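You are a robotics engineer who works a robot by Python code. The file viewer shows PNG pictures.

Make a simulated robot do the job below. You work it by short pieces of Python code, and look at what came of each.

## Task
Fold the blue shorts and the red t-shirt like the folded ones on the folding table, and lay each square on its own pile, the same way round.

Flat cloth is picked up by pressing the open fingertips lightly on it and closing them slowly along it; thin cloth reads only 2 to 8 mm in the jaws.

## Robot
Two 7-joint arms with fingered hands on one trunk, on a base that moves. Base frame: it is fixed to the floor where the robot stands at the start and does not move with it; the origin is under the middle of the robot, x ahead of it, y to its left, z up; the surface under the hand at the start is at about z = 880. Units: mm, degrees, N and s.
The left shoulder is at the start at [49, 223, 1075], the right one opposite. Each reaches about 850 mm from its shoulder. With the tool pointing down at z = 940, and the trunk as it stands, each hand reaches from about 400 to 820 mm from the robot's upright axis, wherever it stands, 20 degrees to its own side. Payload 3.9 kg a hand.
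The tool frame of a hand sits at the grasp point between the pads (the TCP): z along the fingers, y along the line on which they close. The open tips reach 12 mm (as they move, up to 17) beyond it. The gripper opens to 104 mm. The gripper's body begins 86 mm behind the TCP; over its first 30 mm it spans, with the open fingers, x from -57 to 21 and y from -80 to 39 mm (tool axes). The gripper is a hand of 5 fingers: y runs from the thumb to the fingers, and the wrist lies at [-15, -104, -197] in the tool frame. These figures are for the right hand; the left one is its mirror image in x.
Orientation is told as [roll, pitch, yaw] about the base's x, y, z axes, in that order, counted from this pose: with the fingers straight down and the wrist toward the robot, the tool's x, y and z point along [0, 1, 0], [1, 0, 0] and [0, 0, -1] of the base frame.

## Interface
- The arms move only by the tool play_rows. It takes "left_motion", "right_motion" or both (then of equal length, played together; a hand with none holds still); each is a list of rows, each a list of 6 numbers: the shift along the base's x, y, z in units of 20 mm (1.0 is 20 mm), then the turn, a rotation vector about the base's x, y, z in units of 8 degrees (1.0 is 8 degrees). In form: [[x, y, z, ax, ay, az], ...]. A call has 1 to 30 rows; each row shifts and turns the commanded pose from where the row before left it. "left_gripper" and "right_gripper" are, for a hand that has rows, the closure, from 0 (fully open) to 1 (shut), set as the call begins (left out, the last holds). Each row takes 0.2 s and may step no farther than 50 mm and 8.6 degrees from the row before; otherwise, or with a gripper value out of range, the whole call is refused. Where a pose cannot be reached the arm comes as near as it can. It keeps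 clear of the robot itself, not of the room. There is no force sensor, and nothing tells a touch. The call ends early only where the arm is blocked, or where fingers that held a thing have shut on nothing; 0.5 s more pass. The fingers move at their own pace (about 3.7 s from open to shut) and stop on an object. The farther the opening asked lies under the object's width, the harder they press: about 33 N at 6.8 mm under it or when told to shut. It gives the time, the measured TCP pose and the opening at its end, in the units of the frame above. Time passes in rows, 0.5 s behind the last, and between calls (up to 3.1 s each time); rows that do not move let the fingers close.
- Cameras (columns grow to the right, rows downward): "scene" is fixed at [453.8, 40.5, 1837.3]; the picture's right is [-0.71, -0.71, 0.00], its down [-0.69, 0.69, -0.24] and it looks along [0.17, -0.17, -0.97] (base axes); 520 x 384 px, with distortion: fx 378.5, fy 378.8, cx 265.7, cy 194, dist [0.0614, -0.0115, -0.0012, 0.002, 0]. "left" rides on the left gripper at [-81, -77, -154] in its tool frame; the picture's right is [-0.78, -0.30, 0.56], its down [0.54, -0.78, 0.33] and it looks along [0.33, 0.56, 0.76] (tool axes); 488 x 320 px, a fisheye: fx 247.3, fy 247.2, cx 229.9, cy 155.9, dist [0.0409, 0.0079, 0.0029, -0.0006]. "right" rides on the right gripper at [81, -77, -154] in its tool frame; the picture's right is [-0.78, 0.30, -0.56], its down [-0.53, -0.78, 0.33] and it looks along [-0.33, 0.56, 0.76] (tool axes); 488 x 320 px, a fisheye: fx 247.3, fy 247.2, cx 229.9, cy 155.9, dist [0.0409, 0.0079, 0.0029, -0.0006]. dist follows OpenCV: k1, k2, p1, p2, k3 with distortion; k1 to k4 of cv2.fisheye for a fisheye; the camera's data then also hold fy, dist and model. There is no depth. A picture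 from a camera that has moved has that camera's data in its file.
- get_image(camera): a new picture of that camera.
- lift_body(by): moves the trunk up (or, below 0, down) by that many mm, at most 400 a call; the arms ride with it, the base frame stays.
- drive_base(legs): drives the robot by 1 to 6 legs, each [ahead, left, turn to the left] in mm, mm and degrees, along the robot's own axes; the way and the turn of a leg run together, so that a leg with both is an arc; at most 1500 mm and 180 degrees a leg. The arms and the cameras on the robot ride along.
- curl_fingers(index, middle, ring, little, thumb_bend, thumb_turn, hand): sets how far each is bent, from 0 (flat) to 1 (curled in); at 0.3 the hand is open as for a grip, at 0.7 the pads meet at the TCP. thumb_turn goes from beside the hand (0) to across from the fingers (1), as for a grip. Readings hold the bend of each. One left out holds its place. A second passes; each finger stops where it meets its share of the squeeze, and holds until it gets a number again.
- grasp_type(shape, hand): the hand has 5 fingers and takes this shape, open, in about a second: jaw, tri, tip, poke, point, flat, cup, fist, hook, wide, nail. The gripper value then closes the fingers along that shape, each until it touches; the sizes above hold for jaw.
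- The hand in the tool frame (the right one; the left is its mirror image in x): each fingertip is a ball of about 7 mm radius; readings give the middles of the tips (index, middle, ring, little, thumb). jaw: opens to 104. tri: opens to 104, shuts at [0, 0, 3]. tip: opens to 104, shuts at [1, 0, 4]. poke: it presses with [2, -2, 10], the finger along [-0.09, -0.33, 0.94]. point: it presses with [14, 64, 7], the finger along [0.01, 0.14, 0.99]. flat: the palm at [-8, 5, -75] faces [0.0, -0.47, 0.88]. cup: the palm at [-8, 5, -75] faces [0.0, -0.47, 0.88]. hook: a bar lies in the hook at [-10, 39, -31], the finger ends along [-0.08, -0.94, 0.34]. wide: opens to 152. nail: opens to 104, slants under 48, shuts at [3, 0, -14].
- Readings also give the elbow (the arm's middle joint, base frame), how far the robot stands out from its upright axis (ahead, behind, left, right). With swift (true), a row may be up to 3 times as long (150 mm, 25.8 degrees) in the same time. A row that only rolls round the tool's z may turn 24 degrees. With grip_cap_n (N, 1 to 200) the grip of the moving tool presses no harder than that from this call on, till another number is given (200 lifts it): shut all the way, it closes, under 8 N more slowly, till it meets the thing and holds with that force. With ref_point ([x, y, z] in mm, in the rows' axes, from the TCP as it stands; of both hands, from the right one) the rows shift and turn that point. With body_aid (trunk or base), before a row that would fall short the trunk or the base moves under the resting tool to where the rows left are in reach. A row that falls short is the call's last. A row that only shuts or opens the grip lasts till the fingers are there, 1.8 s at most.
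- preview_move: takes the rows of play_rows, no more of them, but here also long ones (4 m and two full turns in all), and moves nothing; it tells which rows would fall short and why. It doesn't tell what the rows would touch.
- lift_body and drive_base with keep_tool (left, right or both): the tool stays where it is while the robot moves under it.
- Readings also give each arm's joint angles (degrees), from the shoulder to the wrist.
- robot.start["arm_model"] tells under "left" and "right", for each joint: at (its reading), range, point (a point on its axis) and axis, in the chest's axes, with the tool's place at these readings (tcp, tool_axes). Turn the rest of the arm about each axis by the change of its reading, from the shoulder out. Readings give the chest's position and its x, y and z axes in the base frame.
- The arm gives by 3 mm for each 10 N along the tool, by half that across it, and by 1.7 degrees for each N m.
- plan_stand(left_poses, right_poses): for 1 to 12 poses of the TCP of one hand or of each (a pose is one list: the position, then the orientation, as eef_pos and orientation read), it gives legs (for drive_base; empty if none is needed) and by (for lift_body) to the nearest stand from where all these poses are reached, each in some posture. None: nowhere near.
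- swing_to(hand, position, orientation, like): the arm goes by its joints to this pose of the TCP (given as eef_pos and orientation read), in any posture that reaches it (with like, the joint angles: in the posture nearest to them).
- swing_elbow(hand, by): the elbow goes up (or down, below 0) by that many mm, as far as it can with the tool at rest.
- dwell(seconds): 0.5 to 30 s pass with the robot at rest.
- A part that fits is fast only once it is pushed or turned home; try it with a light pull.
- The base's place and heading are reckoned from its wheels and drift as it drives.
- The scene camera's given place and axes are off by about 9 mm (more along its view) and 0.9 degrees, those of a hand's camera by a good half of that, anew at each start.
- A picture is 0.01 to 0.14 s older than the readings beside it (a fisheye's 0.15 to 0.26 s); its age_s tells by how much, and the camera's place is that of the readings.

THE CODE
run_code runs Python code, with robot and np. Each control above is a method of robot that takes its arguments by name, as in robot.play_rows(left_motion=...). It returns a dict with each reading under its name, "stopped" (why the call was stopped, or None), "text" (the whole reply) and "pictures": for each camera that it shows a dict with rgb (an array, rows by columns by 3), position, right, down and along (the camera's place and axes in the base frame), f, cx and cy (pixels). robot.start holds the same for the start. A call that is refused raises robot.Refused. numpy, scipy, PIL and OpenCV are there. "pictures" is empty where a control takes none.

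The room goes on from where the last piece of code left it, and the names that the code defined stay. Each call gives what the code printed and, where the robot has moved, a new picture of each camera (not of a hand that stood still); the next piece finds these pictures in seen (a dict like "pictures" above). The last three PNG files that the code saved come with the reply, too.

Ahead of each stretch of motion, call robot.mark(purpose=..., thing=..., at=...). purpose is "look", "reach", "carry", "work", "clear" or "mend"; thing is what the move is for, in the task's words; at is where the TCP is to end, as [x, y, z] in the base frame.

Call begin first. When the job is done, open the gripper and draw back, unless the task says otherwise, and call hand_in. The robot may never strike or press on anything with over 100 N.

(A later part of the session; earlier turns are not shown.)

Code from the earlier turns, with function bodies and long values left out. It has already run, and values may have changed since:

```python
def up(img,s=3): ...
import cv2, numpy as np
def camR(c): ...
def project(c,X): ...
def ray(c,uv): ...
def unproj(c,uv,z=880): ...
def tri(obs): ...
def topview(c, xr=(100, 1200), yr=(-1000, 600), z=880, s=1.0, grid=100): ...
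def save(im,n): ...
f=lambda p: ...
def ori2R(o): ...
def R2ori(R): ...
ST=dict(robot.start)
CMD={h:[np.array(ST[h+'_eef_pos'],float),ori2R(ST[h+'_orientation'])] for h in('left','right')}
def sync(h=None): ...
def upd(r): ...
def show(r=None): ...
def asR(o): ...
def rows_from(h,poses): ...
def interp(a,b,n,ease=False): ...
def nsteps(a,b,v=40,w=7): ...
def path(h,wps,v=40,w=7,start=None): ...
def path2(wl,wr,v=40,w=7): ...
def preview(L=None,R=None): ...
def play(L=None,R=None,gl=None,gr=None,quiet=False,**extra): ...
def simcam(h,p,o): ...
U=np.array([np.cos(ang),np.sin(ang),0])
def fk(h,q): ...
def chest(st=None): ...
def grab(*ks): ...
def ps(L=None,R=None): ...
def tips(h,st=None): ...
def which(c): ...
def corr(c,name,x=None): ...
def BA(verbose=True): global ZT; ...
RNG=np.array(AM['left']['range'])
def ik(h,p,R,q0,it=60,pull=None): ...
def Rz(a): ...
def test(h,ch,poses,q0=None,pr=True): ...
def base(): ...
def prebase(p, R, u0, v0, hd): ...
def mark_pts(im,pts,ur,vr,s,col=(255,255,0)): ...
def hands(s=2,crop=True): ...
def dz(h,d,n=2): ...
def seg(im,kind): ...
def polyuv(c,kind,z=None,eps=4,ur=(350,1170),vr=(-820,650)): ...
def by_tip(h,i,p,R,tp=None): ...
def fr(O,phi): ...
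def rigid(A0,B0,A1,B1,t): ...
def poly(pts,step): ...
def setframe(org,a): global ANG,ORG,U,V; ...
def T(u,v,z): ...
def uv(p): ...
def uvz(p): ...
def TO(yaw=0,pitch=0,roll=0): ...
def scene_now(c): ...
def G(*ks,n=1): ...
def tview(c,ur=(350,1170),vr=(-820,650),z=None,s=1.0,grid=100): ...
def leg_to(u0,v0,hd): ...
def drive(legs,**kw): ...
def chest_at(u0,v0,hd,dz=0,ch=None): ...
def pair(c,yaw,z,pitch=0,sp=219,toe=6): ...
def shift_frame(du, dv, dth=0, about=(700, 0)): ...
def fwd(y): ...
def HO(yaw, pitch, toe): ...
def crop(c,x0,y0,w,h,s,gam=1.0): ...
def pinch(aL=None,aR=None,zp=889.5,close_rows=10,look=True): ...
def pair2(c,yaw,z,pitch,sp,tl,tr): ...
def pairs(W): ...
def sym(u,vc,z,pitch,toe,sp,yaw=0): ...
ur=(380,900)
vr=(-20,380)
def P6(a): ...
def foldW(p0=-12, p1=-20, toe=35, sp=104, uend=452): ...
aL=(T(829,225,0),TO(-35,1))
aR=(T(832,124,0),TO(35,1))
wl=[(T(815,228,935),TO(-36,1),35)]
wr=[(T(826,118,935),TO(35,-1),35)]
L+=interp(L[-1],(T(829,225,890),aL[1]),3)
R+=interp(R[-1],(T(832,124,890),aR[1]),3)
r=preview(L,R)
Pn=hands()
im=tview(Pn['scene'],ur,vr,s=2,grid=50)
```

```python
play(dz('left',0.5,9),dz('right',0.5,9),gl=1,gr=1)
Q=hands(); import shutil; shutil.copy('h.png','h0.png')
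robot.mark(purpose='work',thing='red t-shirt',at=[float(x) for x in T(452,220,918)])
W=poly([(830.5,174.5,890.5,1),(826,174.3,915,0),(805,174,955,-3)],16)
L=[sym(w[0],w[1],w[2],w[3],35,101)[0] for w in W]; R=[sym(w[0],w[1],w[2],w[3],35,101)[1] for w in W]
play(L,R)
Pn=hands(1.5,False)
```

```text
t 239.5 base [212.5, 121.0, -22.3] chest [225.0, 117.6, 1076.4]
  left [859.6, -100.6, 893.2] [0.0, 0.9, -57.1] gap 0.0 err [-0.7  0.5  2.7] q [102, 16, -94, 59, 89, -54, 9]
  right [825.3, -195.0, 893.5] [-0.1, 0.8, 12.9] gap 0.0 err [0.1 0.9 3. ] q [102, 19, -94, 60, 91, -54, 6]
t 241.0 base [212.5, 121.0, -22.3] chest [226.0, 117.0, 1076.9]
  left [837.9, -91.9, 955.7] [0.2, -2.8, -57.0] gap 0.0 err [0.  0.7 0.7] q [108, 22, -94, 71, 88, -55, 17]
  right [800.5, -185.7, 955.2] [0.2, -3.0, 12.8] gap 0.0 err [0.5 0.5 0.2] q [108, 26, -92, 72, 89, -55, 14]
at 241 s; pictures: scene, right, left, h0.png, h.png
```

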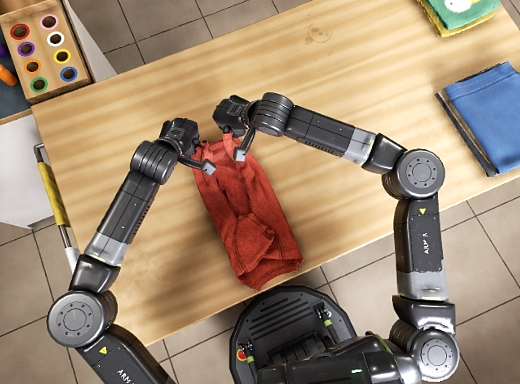

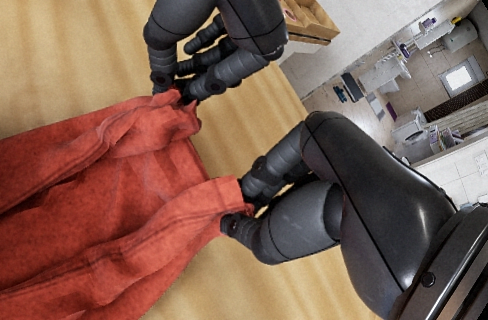

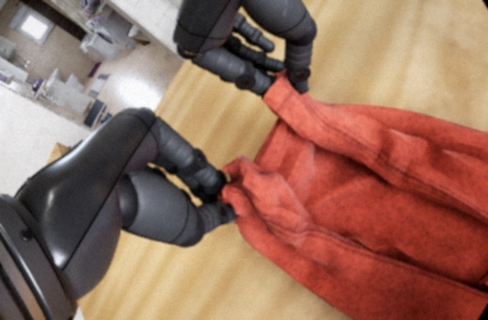

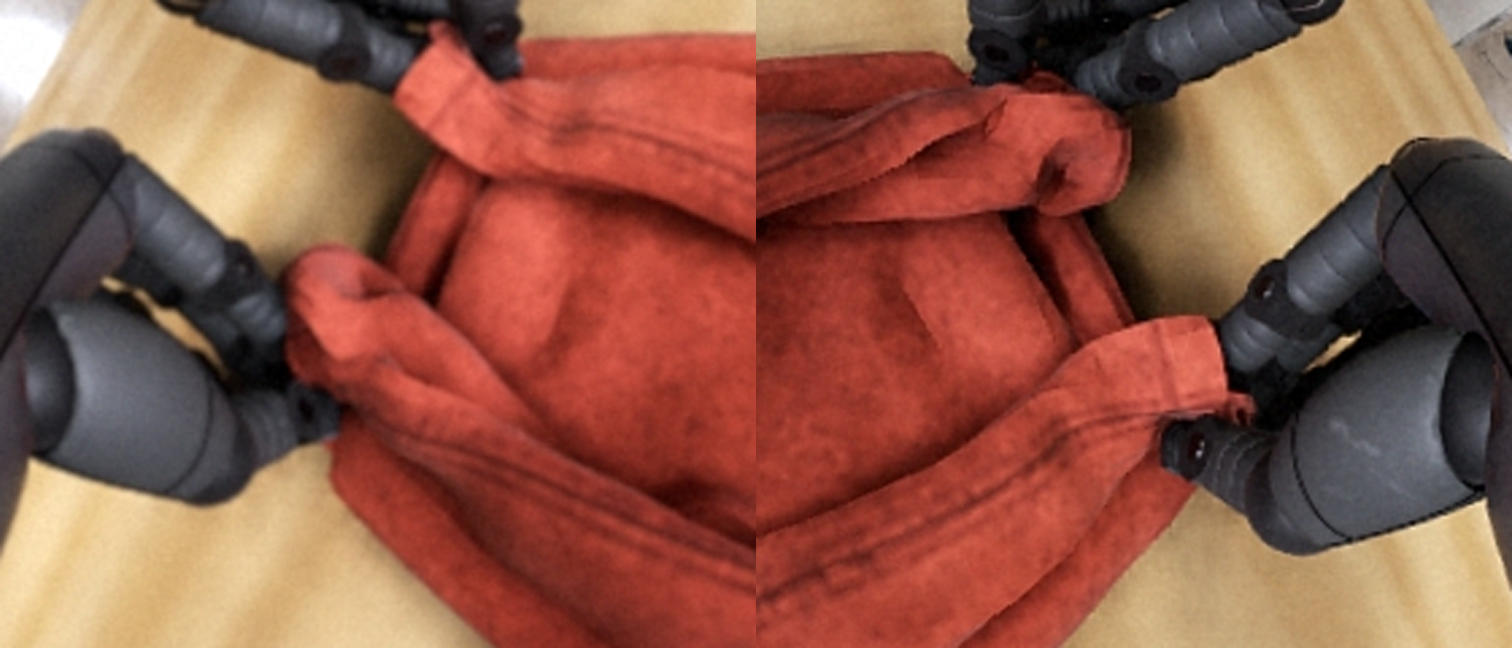

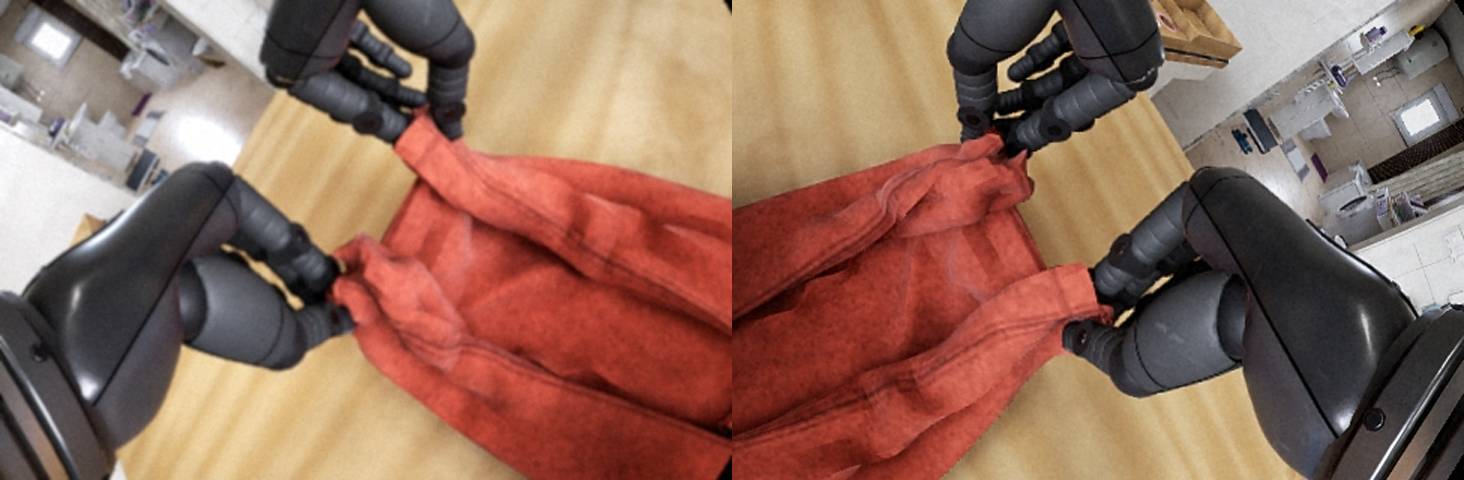

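```python
Pn=G(n=3)
save(np.hstack([crop(Pn['left'],200,60,200,200,4,0.8),crop(Pn['right'],80,70,200,200,4,0.8)]),'a.png')
ims=[np.hstack([tview(Pn[h],(700,900),(70,280),z=z,s=1.6,grid=50) for z in (885,905,920,935)]) for h in('left','right','scene')]
save(np.vstack(ims),'b.png')
```

```text
at 241 s; pictures: a.png, b.png
```

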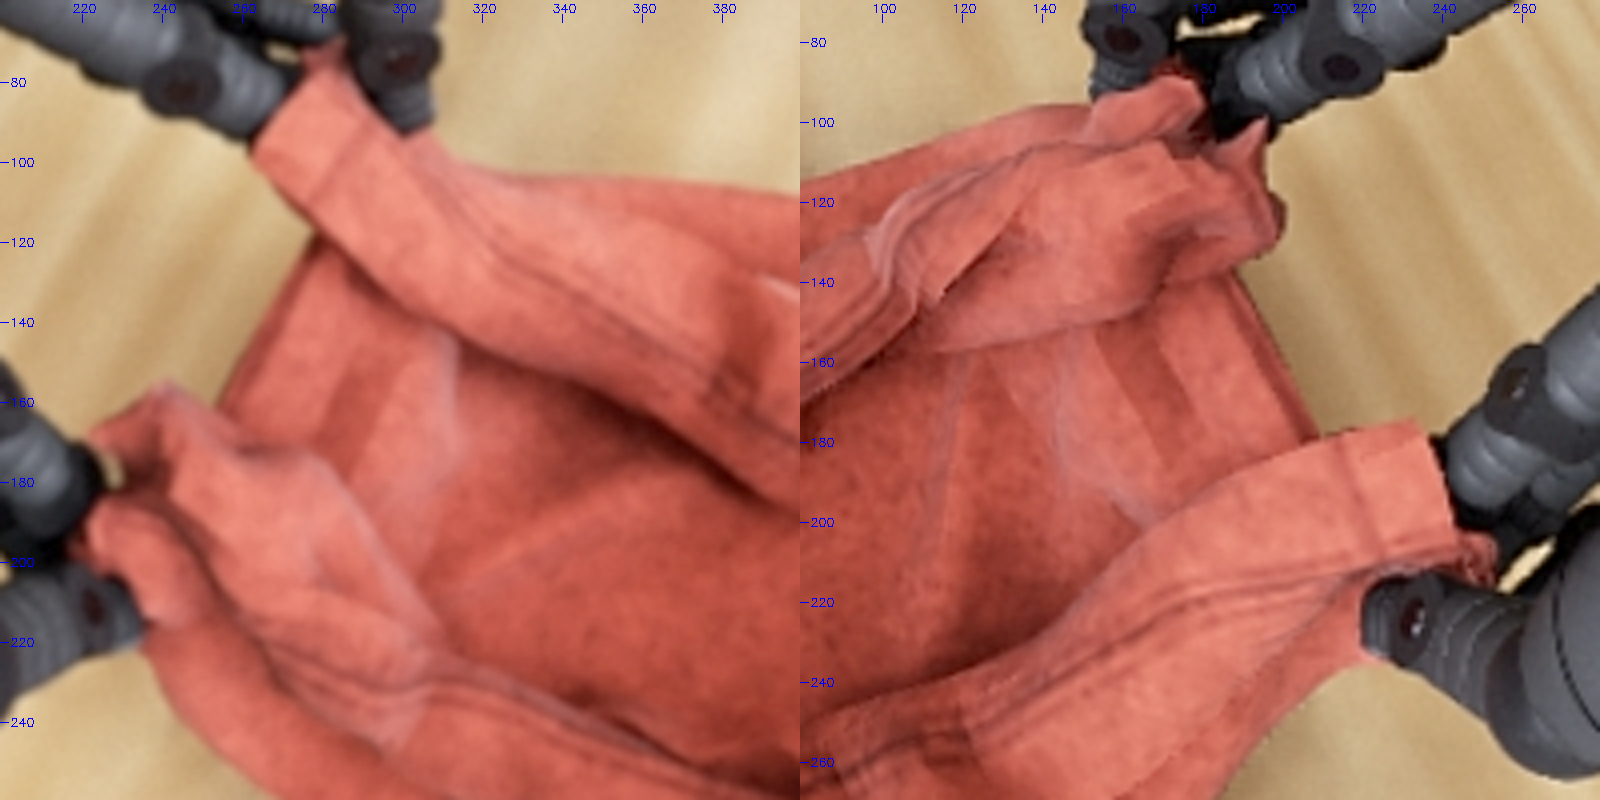

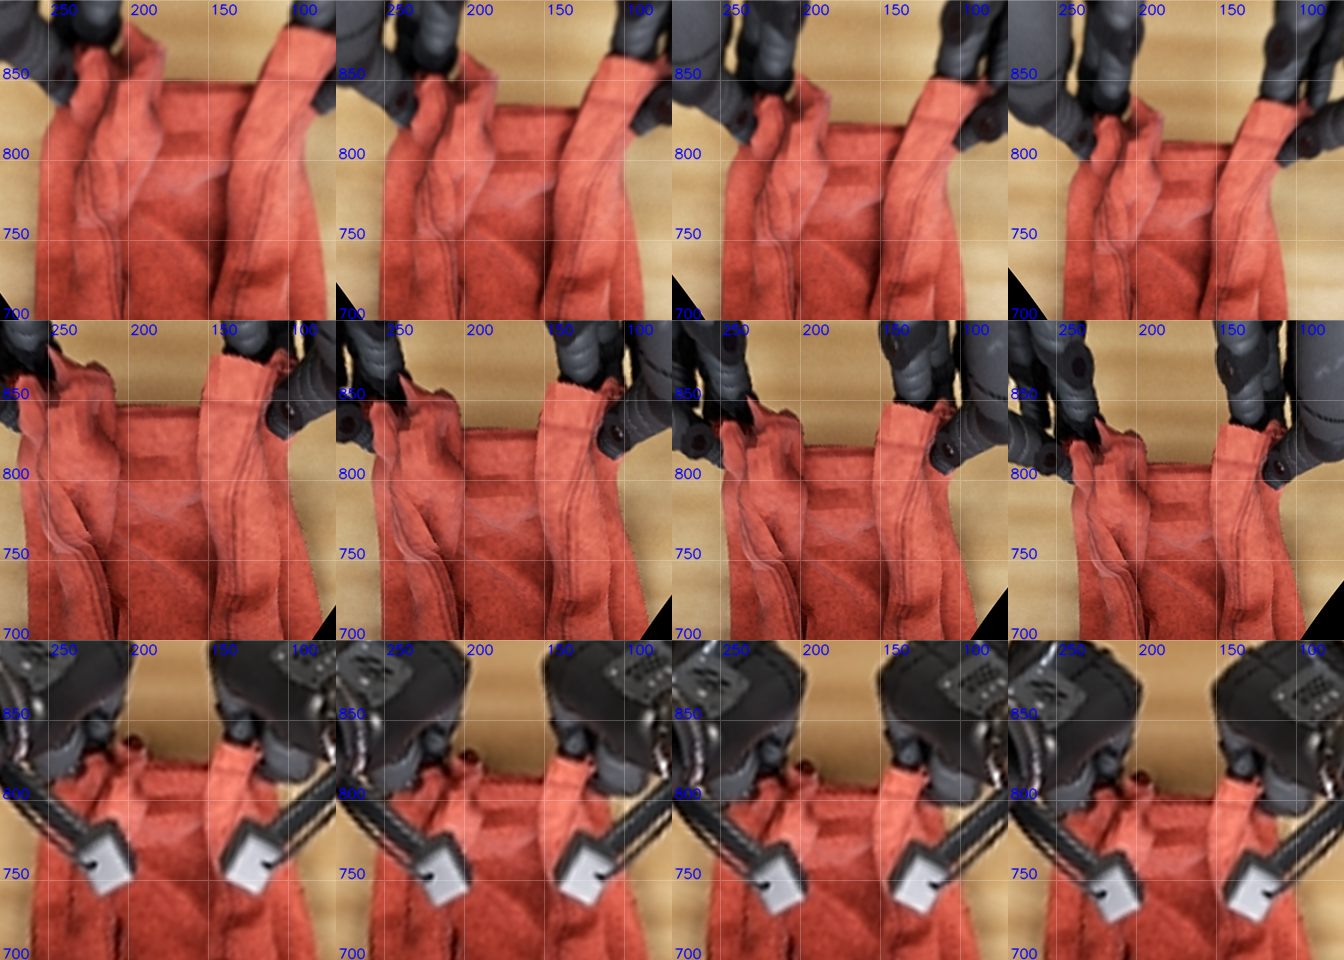

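```python
def symrows(W,toe=35,sp=102,yaw=0):
    pr=[sym(w[0],w[1],w[2],w[3],toe,sp,yaw) for w in W]; return [p[0] for p in pr],[p[1] for p in pr]
W=poly([(805,174,955,-3),(770,173,998,-8),(725,172,1022,-12),(690,171,1028,-15)],28)
L,R=symrows(W)
r=preview(L,R)
if 'every row is in reach' in r['text']:
    play(L,R)
    Pn=hands(1.5,False); shutil.copy('h.png','h0.png')
    drive([[-160,0,0]])
    print(uvz(CMD['left'][0]),uvz(CMD['right'][0]))
Pn=hands(1.5,False)
im=tview(Pn['scene'],ur,vr,s=2,grid=50); save(im,'t.png')
```

```text
every row is in reach
left fingertips at the last pose, as now bent (base frame): [[727.0, -58.0, 1026.0], [740.0, -48.0, 1025.0], [754.0, -36.0, 1028.0], [765.0, -27.0, 1041.0], [725.0, -43.0, 1023.0]]
right fingertips at the last pose, as now bent (base frame): [[692.0, -140.0, 1026.0], [696.0, -156.0, 1025.0], [699.0, -173.0, 1027.0], [700.0, -189.0, 1040.0], [679.0, -149.0, 1021.0]]
t 242.8 base [212.5, 121.0, -22.3] chest [224.9, 117.4, 1076.4]
  left [729.6, -50.5, 1028.7] [0.0, -14.8, -56.8] gap 0.0 err [-0.7  1.3  0.7] q [118, 38, -92, 108, 74, -54, 45]
  right [691.5, -146.2, 1028.4] [0.1, -15.2, 12.9] gap 0.0 err [-0.6  0.2  0.4] q [117, 44, -91, 109, 76, -53, 40]
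t 245.8 base [61.1, 181.0, -22.3] chest [73.6, 178.8, 1076.4]
  left [578.2, 8.9, 1028.2] [0.0, -15.0, -57.0] gap 0.0 err [0. 0. 0.] q [118, 38, -92, 108, 73, -54, 46]
  right [540.0, -85.7, 1027.9] [0.2, -15.1, 12.8] gap 0.0 err [0. 0. 0.] q [116, 44, -91, 109, 76, -53, 40]
  stand uv [-17.7 187.2] -0.3
[ 526.  221. 1028.] [ 526.  119. 1028.]
at 246 s; pictures: scene, right, left, h0.png, h.png, t.png
```

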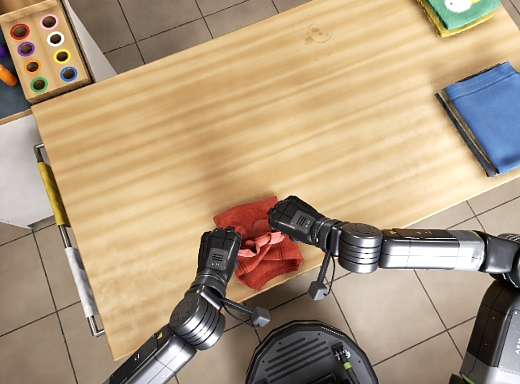

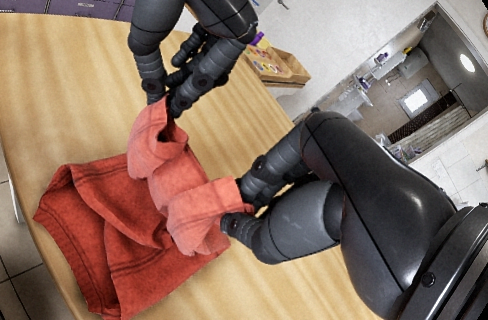

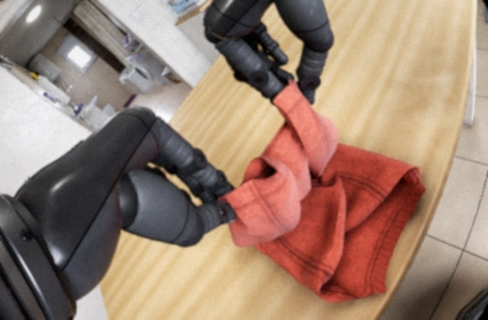

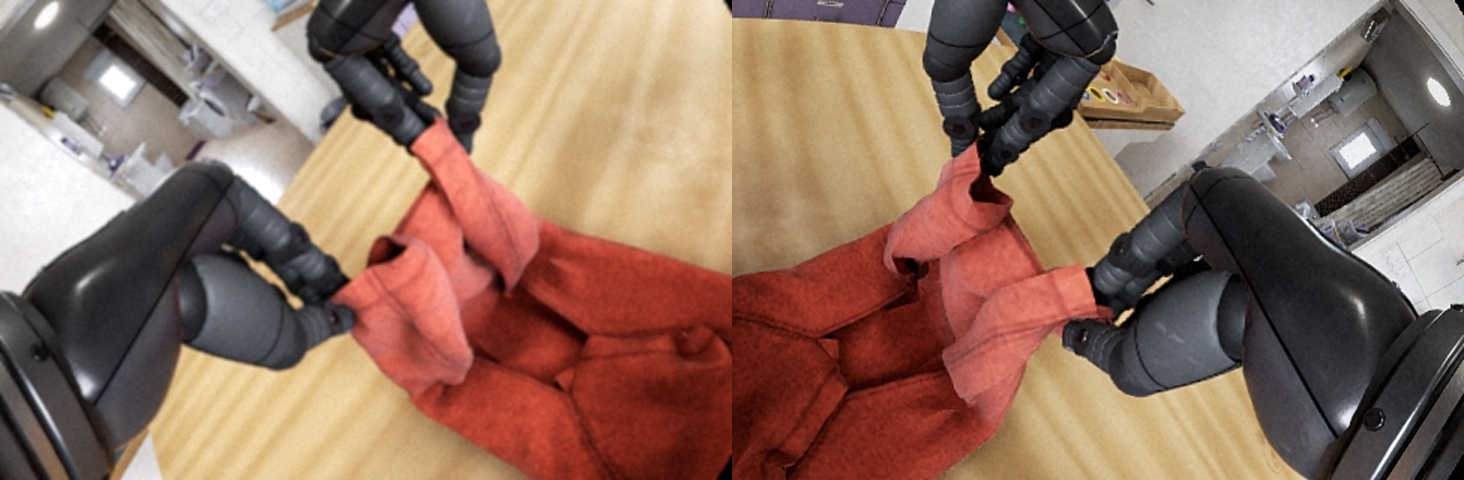

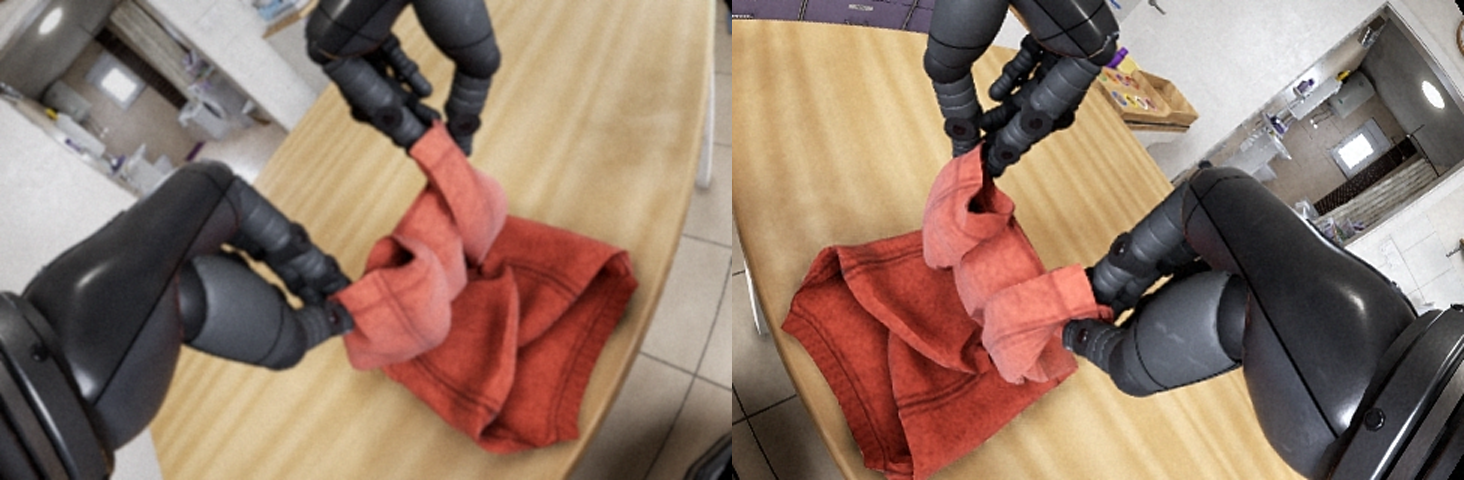

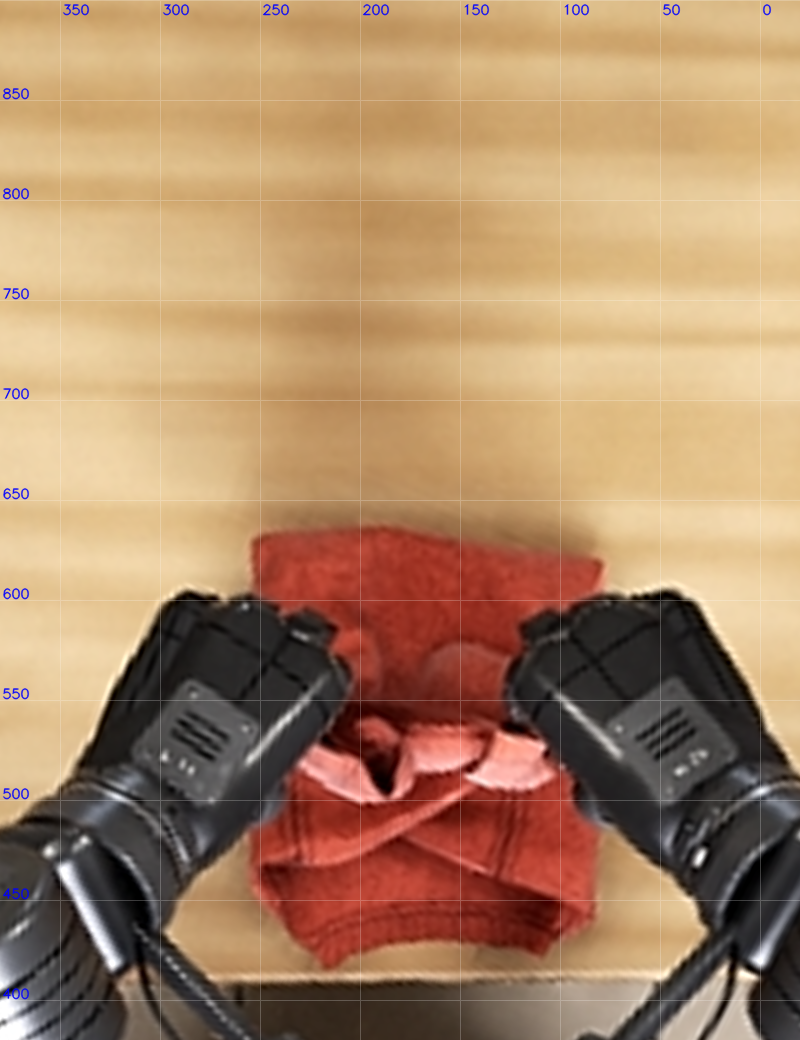

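```python
W=poly([(526,170,1028,-15),(497,169.5,1003,-18),(468,169,965,-21),(449,168.5,932,-23),(445,168.5,920,-24)],20)
L,R=symrows(W,sp=104)
L=[(p-U*3*(i+1)/len(L),Rm) for i,(p,Rm) in enumerate(L)]; R=[(p+U*3*(i+1)/len(R),Rm) for i,(p,Rm) in enumerate(R)]
r=preview(L,R)
if 'every row is in reach' in r['text']:
    play(L,R)
Pn=hands(1.5,False)
ur=(370,700)
im=tview(Pn['scene'],ur,vr,z=895,s=3,grid=50); save(im,'t.png')
```

```text
every row is in reach
left fingertips at the last pose, as now bent (base frame): [[497.0, 32.0, 918.0], [510.0, 42.0, 918.0], [523.0, 54.0, 920.0], [534.0, 66.0, 932.0], [495.0, 47.0, 913.0]]
right fingertips at the last pose, as now bent (base frame): [[467.0, -53.0, 917.0], [471.0, -69.0, 916.0], [473.0, -86.0, 919.0], [472.0, -102.0, 932.0], [454.0, -62.0, 913.0]]
t 248.5 base [61.1, 181.0, -22.3] chest [73.4, 178.8, 1075.0]
  left [499.1, 39.7, 920.4] [-0.2, -23.7, -56.8] gap 0.0 err [-0.7  0.   0.4] q [101, 46, -96, 134, 32, -56, 74]
  right [466.4, -59.1, 919.8] [0.1, -24.0, 13.2] gap 0.0 err [ 0.  -0.1 -0.2] q [100, 55, -94, 134, 35, -49, 66]
at 249 s; pictures: scene, right, left, h.png, t.png
```

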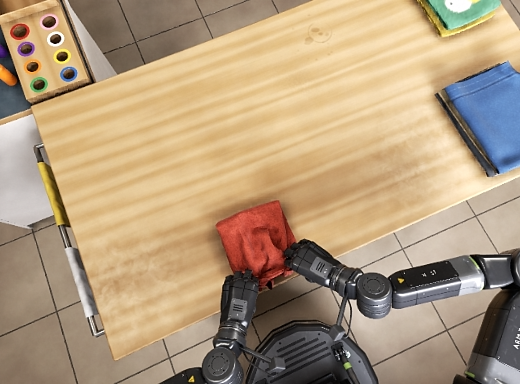

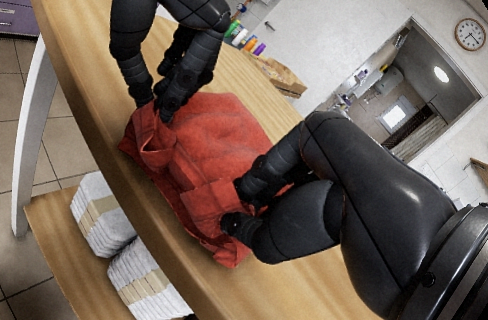

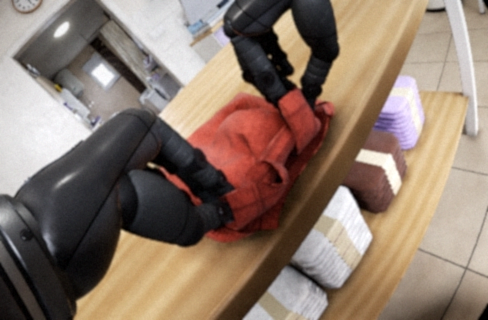

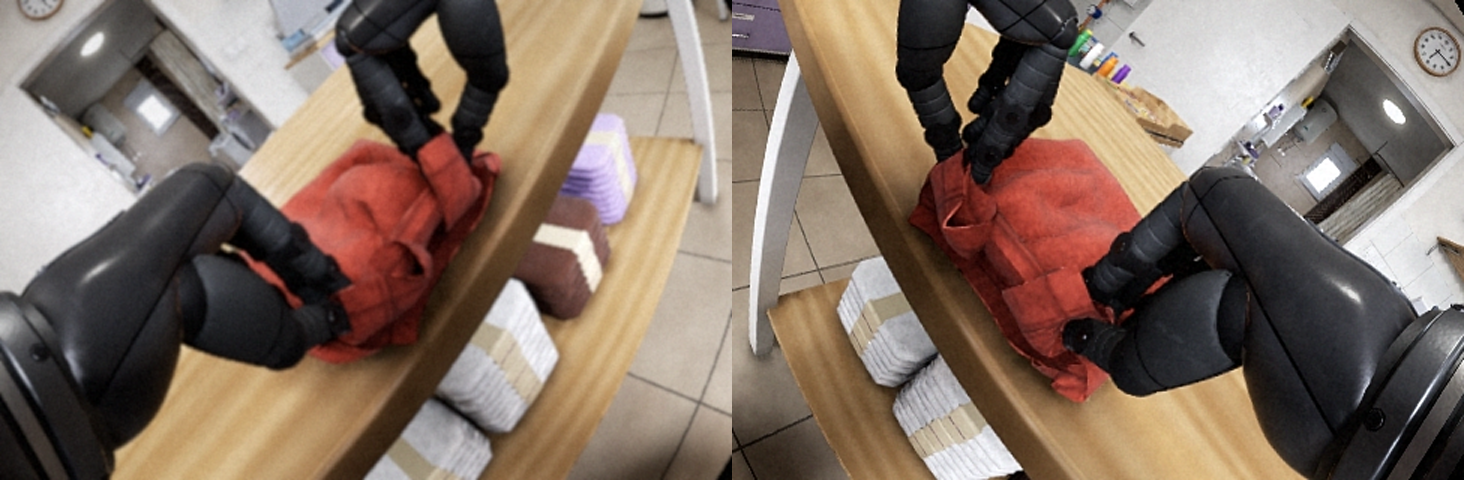

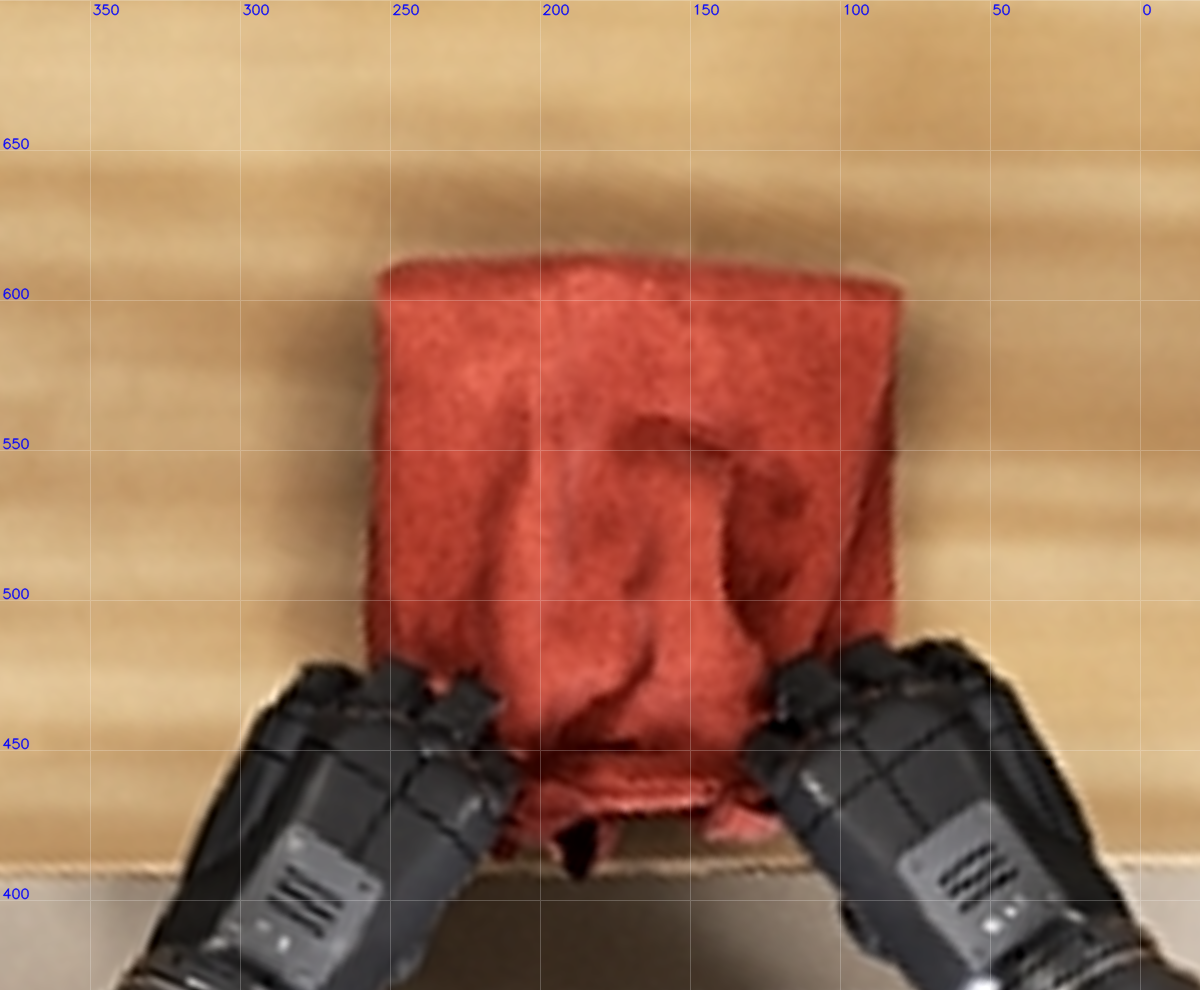

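```python
robot.mark(purpose='mend',thing='red t-shirt',at=[float(x) for x in T(480,220,922)])
def skew(L,R,d0,d1):
    n=len(L); ds=np.linspace(d0,d1,n+1)[1:]
    return [(p-U*d,Rm) for d,(p,Rm) in zip(ds,L)],[(p+U*d,Rm) for d,(p,Rm) in zip(ds,R)]
W=poly([(445,168.5,920,-24),(462,168.5,958,-22),(510,168.5,1012,-18),(575,168.5,1043,-14),(625,168.5,1046,-12),(650,168.5,1038,-12)],27)
L,R=skew(*symrows(W,sp=104),3,5)
r=preview(L,R)
if 'every row is in reach' in r['text']:
    play(L,R)
Pn=hands(1.5,False)
im=tview(Pn['scene'],(370,750),vr,z=890,s=2.5,grid=50); save(im,'t.png')
```

```text
every row is in reach
left fingertips at the last pose, as now bent (base frame): [[685.0, -44.0, 1035.0], [697.0, -33.0, 1035.0], [711.0, -21.0, 1037.0], [723.0, -13.0, 1051.0], [682.0, -28.0, 1033.0]]
right fingertips at the last pose, as now bent (base frame): [[659.0, -130.0, 1035.0], [662.0, -147.0, 1033.0], [664.0, -164.0, 1037.0], [666.0, -179.0, 1050.0], [645.0, -139.0, 1033.0]]
t 251.3 base [61.1, 180.9, -22.3] chest [74.1, 178.6, 1078.0]
  left [687.2, -36.2, 1038.8] [-0.1, -12.0, -56.7] gap 0.0 err [-0.8  0.2  0.8] q [114, 25, -92, 74, 88, -52, 20]
  right [658.4, -136.7, 1038.2] [-0.2, -12.0, 13.0] gap 0.0 err [ 0.1 -0.2  0.2] q [113, 28, -89, 72, 91, -53, 12]
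at 252 s; pictures: scene, right, left, h.png, t.png
```

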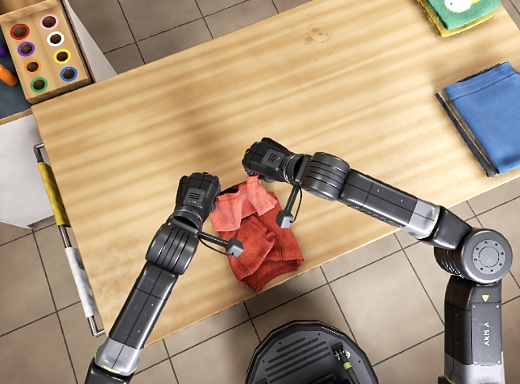

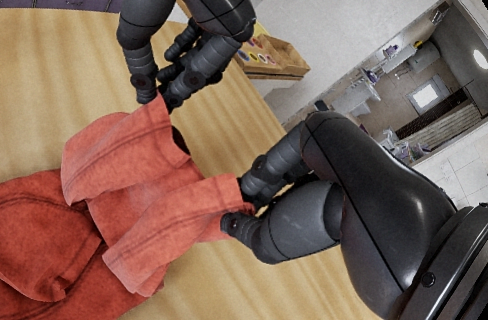

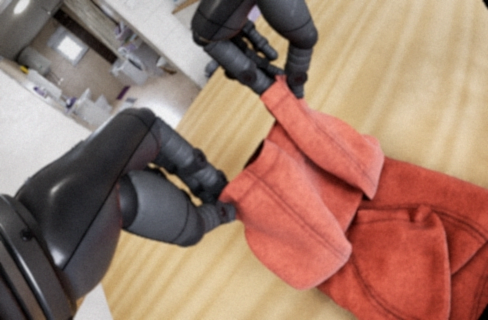

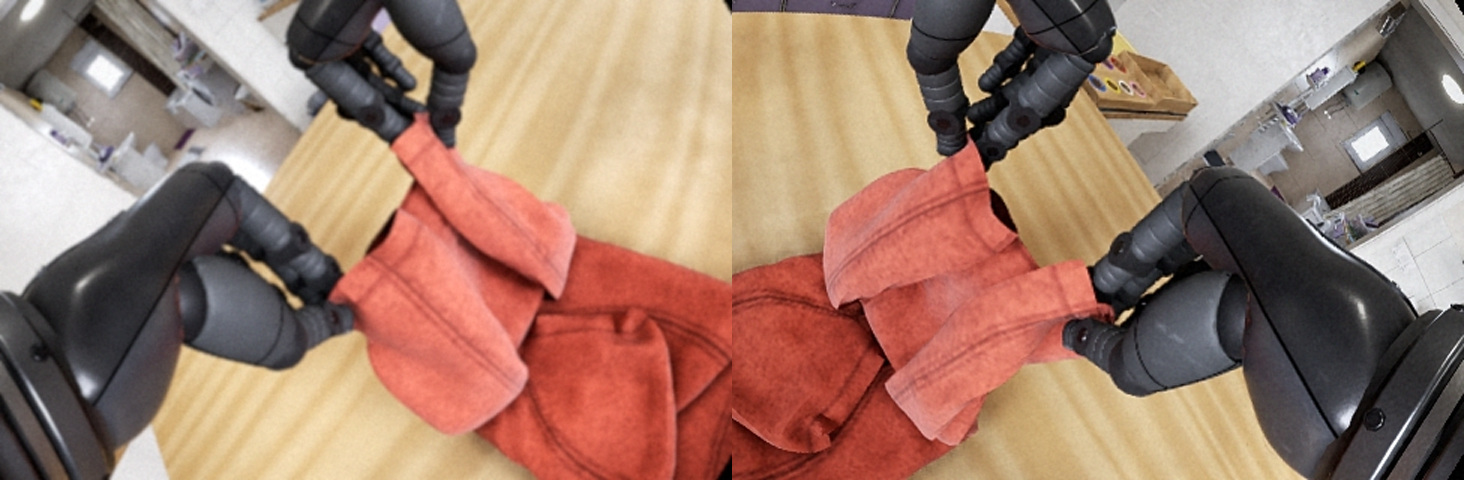

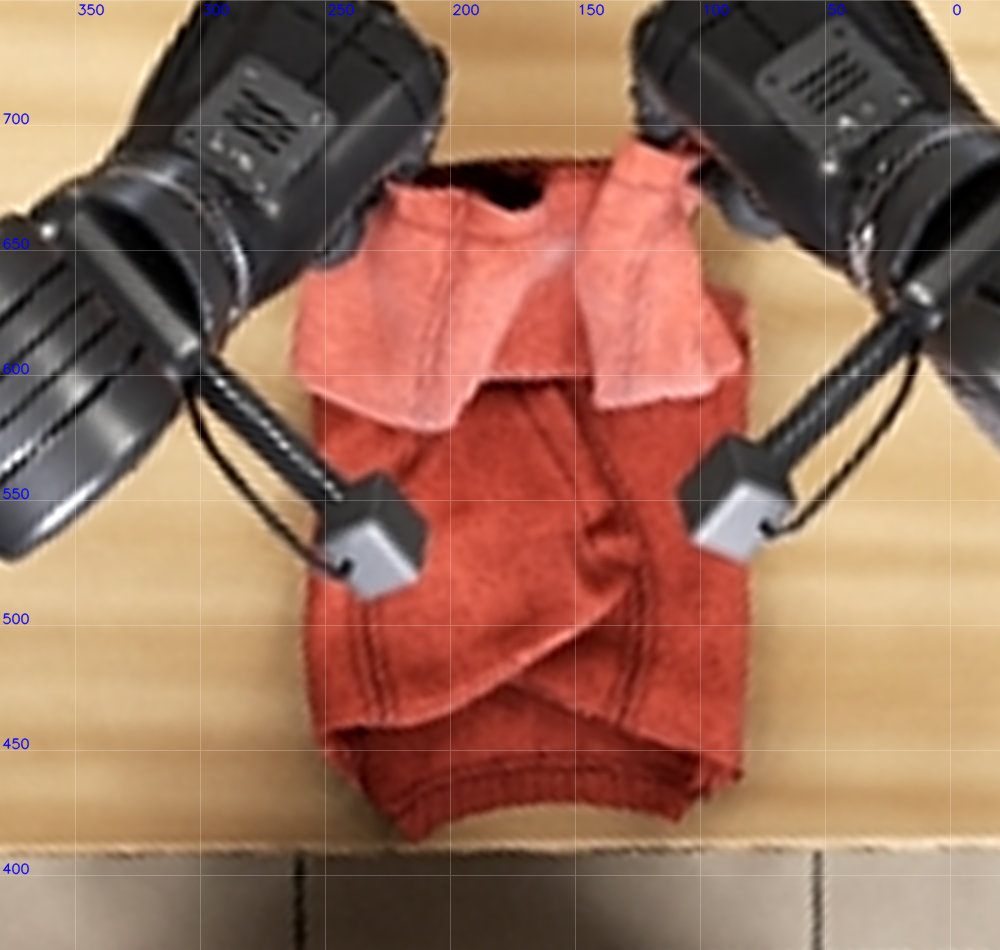

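```python
robot.mark(purpose='work',thing='red t-shirt',at=[float(x) for x in T(474,220,928)])
W=poly([(650,168.5,1038,-12),(600,168.5,1036,-19),(550,168.5,1012,-27),(510,168.5,975,-34),(486,168.5,945,-38),(478,168.5,928,-40)],22)
L,R=skew(*symrows(W,sp=106),5,5)
r=preview(L,R)
if 'every row is in reach' in r['text']:
    play(L,R)
Pn=hands(1.5,False)
im=tview(Pn['scene'],(370,700),vr,z=895,s=3,grid=50); save(im,'t.png')
```

```text
every row is in reach
left fingertips at the last pose, as now bent (base frame): [[527.0, 21.0, 928.0], [539.0, 31.0, 927.0], [552.0, 44.0, 928.0], [561.0, 58.0, 939.0], [525.0, 34.0, 919.0]]
right fingertips at the last pose, as now bent (base frame): [[500.0, -66.0, 926.0], [505.0, -83.0, 925.0], [505.0, -100.0, 927.0], [501.0, -116.0, 938.0], [489.0, -75.0, 918.0]]
t 254.1 base [61.1, 181.0, -22.3] chest [72.2, 179.3, 1078.2]
  left [528.5, 29.2, 928.7] [-0.2, -39.9, -56.8] gap 0.0 err [-0.4  0.2  0.7] q [84, 50, -88, 133, 4, -49, 79]
  right [499.0, -73.6, 928.0] [-0.1, -40.1, 12.9] gap 0.0 err [ 0.5 -0.6  0. ] q [81, 57, -84, 131, 7, -40, 75]
at 255 s; pictures: scene, right, left, h.png, t.png
```

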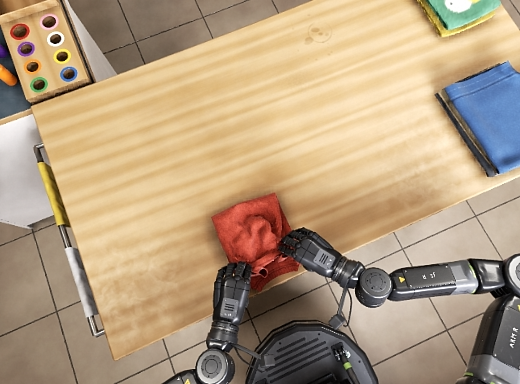

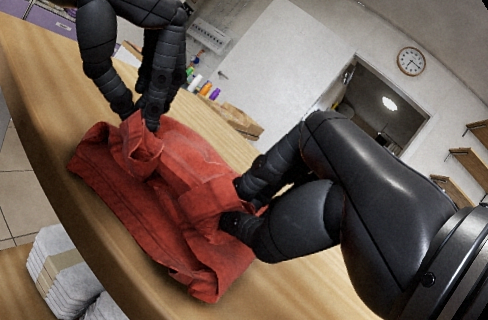

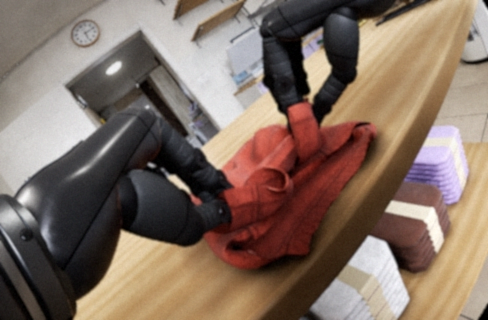

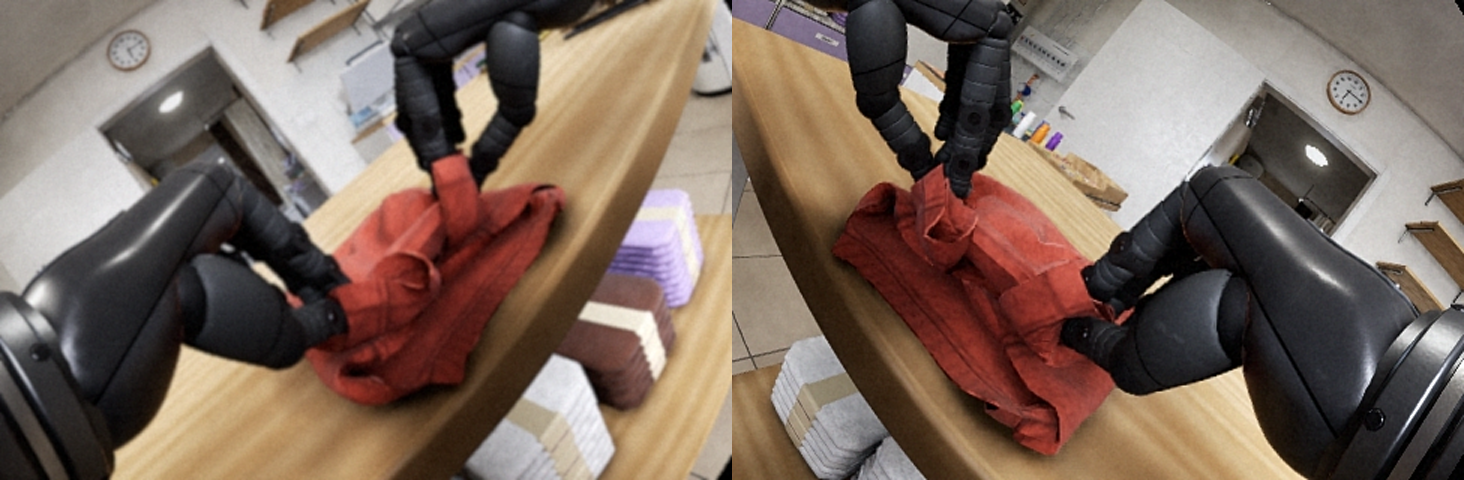

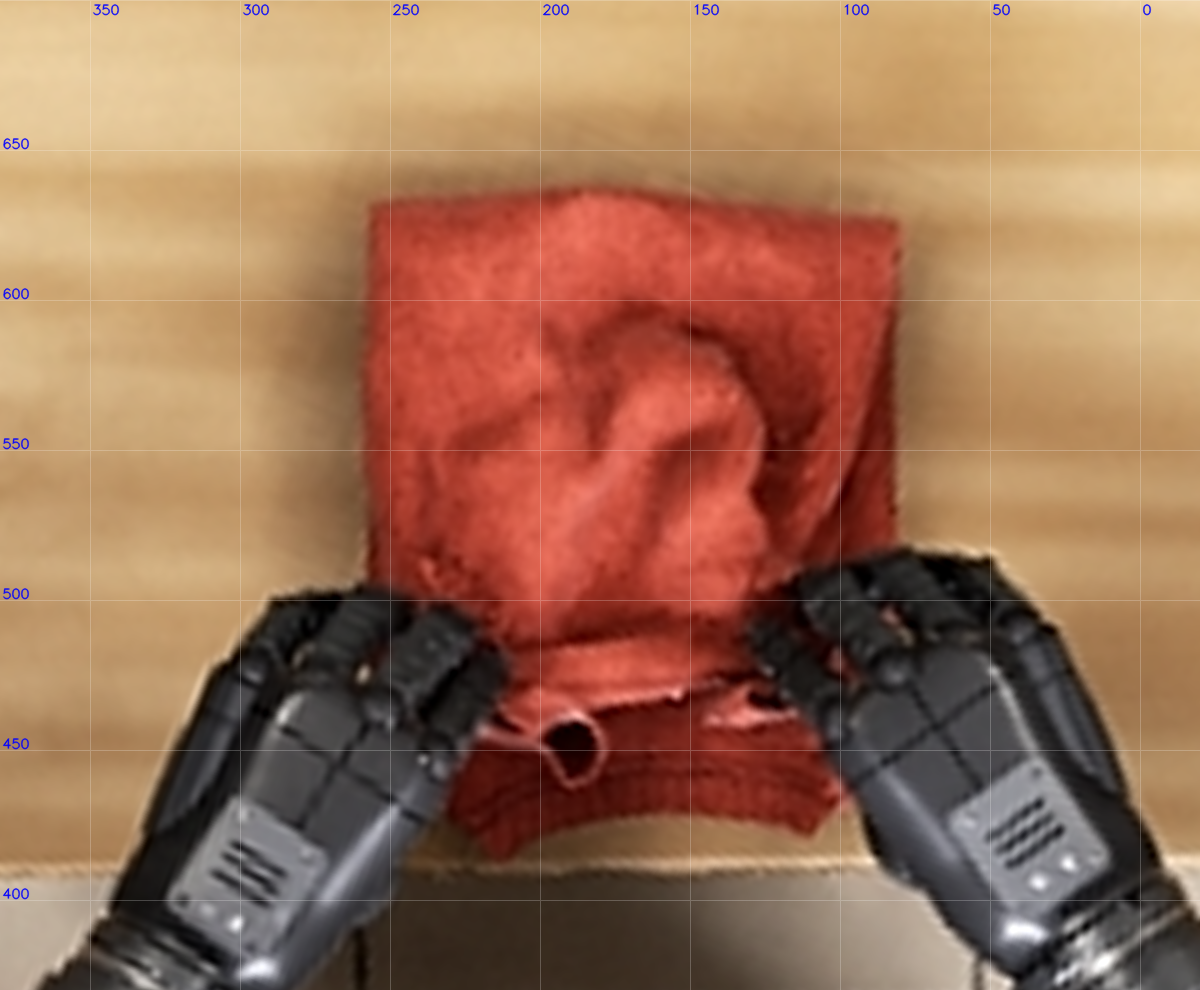

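```python
L,R=skew(*symrows([(474,168.5,927,-40),(470,168.5,926,-40)],sp=107),5,5)
play(L,R,quiet=True)
robot.mark(purpose='clear',thing='red t-shirt',at=[float(x) for x in T(425,225,925)])
L,R=skew(*symrows([(470,168.5,926,-40)]*4,sp=107),5,5)
play(L,R,gl=0.76,gr=0.76)
Q=hands(1.5,False); shutil.copy('h.png','h0.png')
W=poly([(470,168.5,926,-40),(450,168.5,923,-32),(432,168.5,920,-24),(420,168.5,919,-18)],8)
L,R=skew(*symrows(W,sp=107),5,4)
r=preview(L,R)
```

```text
t 258.6 base [61.1, 181.0, -22.3] chest [73.0, 179.0, 1075.8]
  left [521.5, 33.4, 926.3] [-0.1, -39.8, -56.8] gap 23.9 err [-0.2  0.9  0.3] q [86, 51, -90, 134, 4, -50, 80]
  right [490.5, -70.7, 925.9] [-0.1, -40.0, 12.9] gap 25.8 err [-0.4 -0.2 -0.1] q [80, 58, -84, 133, 7, -41, 75]
every row is in reach
left fingertips at the last pose, as now bent (base frame): [[482.0, 30.0, 922.0], [496.0, 40.0, 922.0], [510.0, 50.0, 926.0], [521.0, 60.0, 938.0], [465.0, 67.0, 910.0]]
right fingertips at the last pose, as now bent (base frame): [[461.0, -41.0, 921.0], [465.0, -58.0, 922.0], [468.0, -74.0, 925.0], [470.0, -90.0, 937.0], [425.0, -56.0, 910.0]]
at 259 s; pictures: scene, right, left, h.png, h0.png
```

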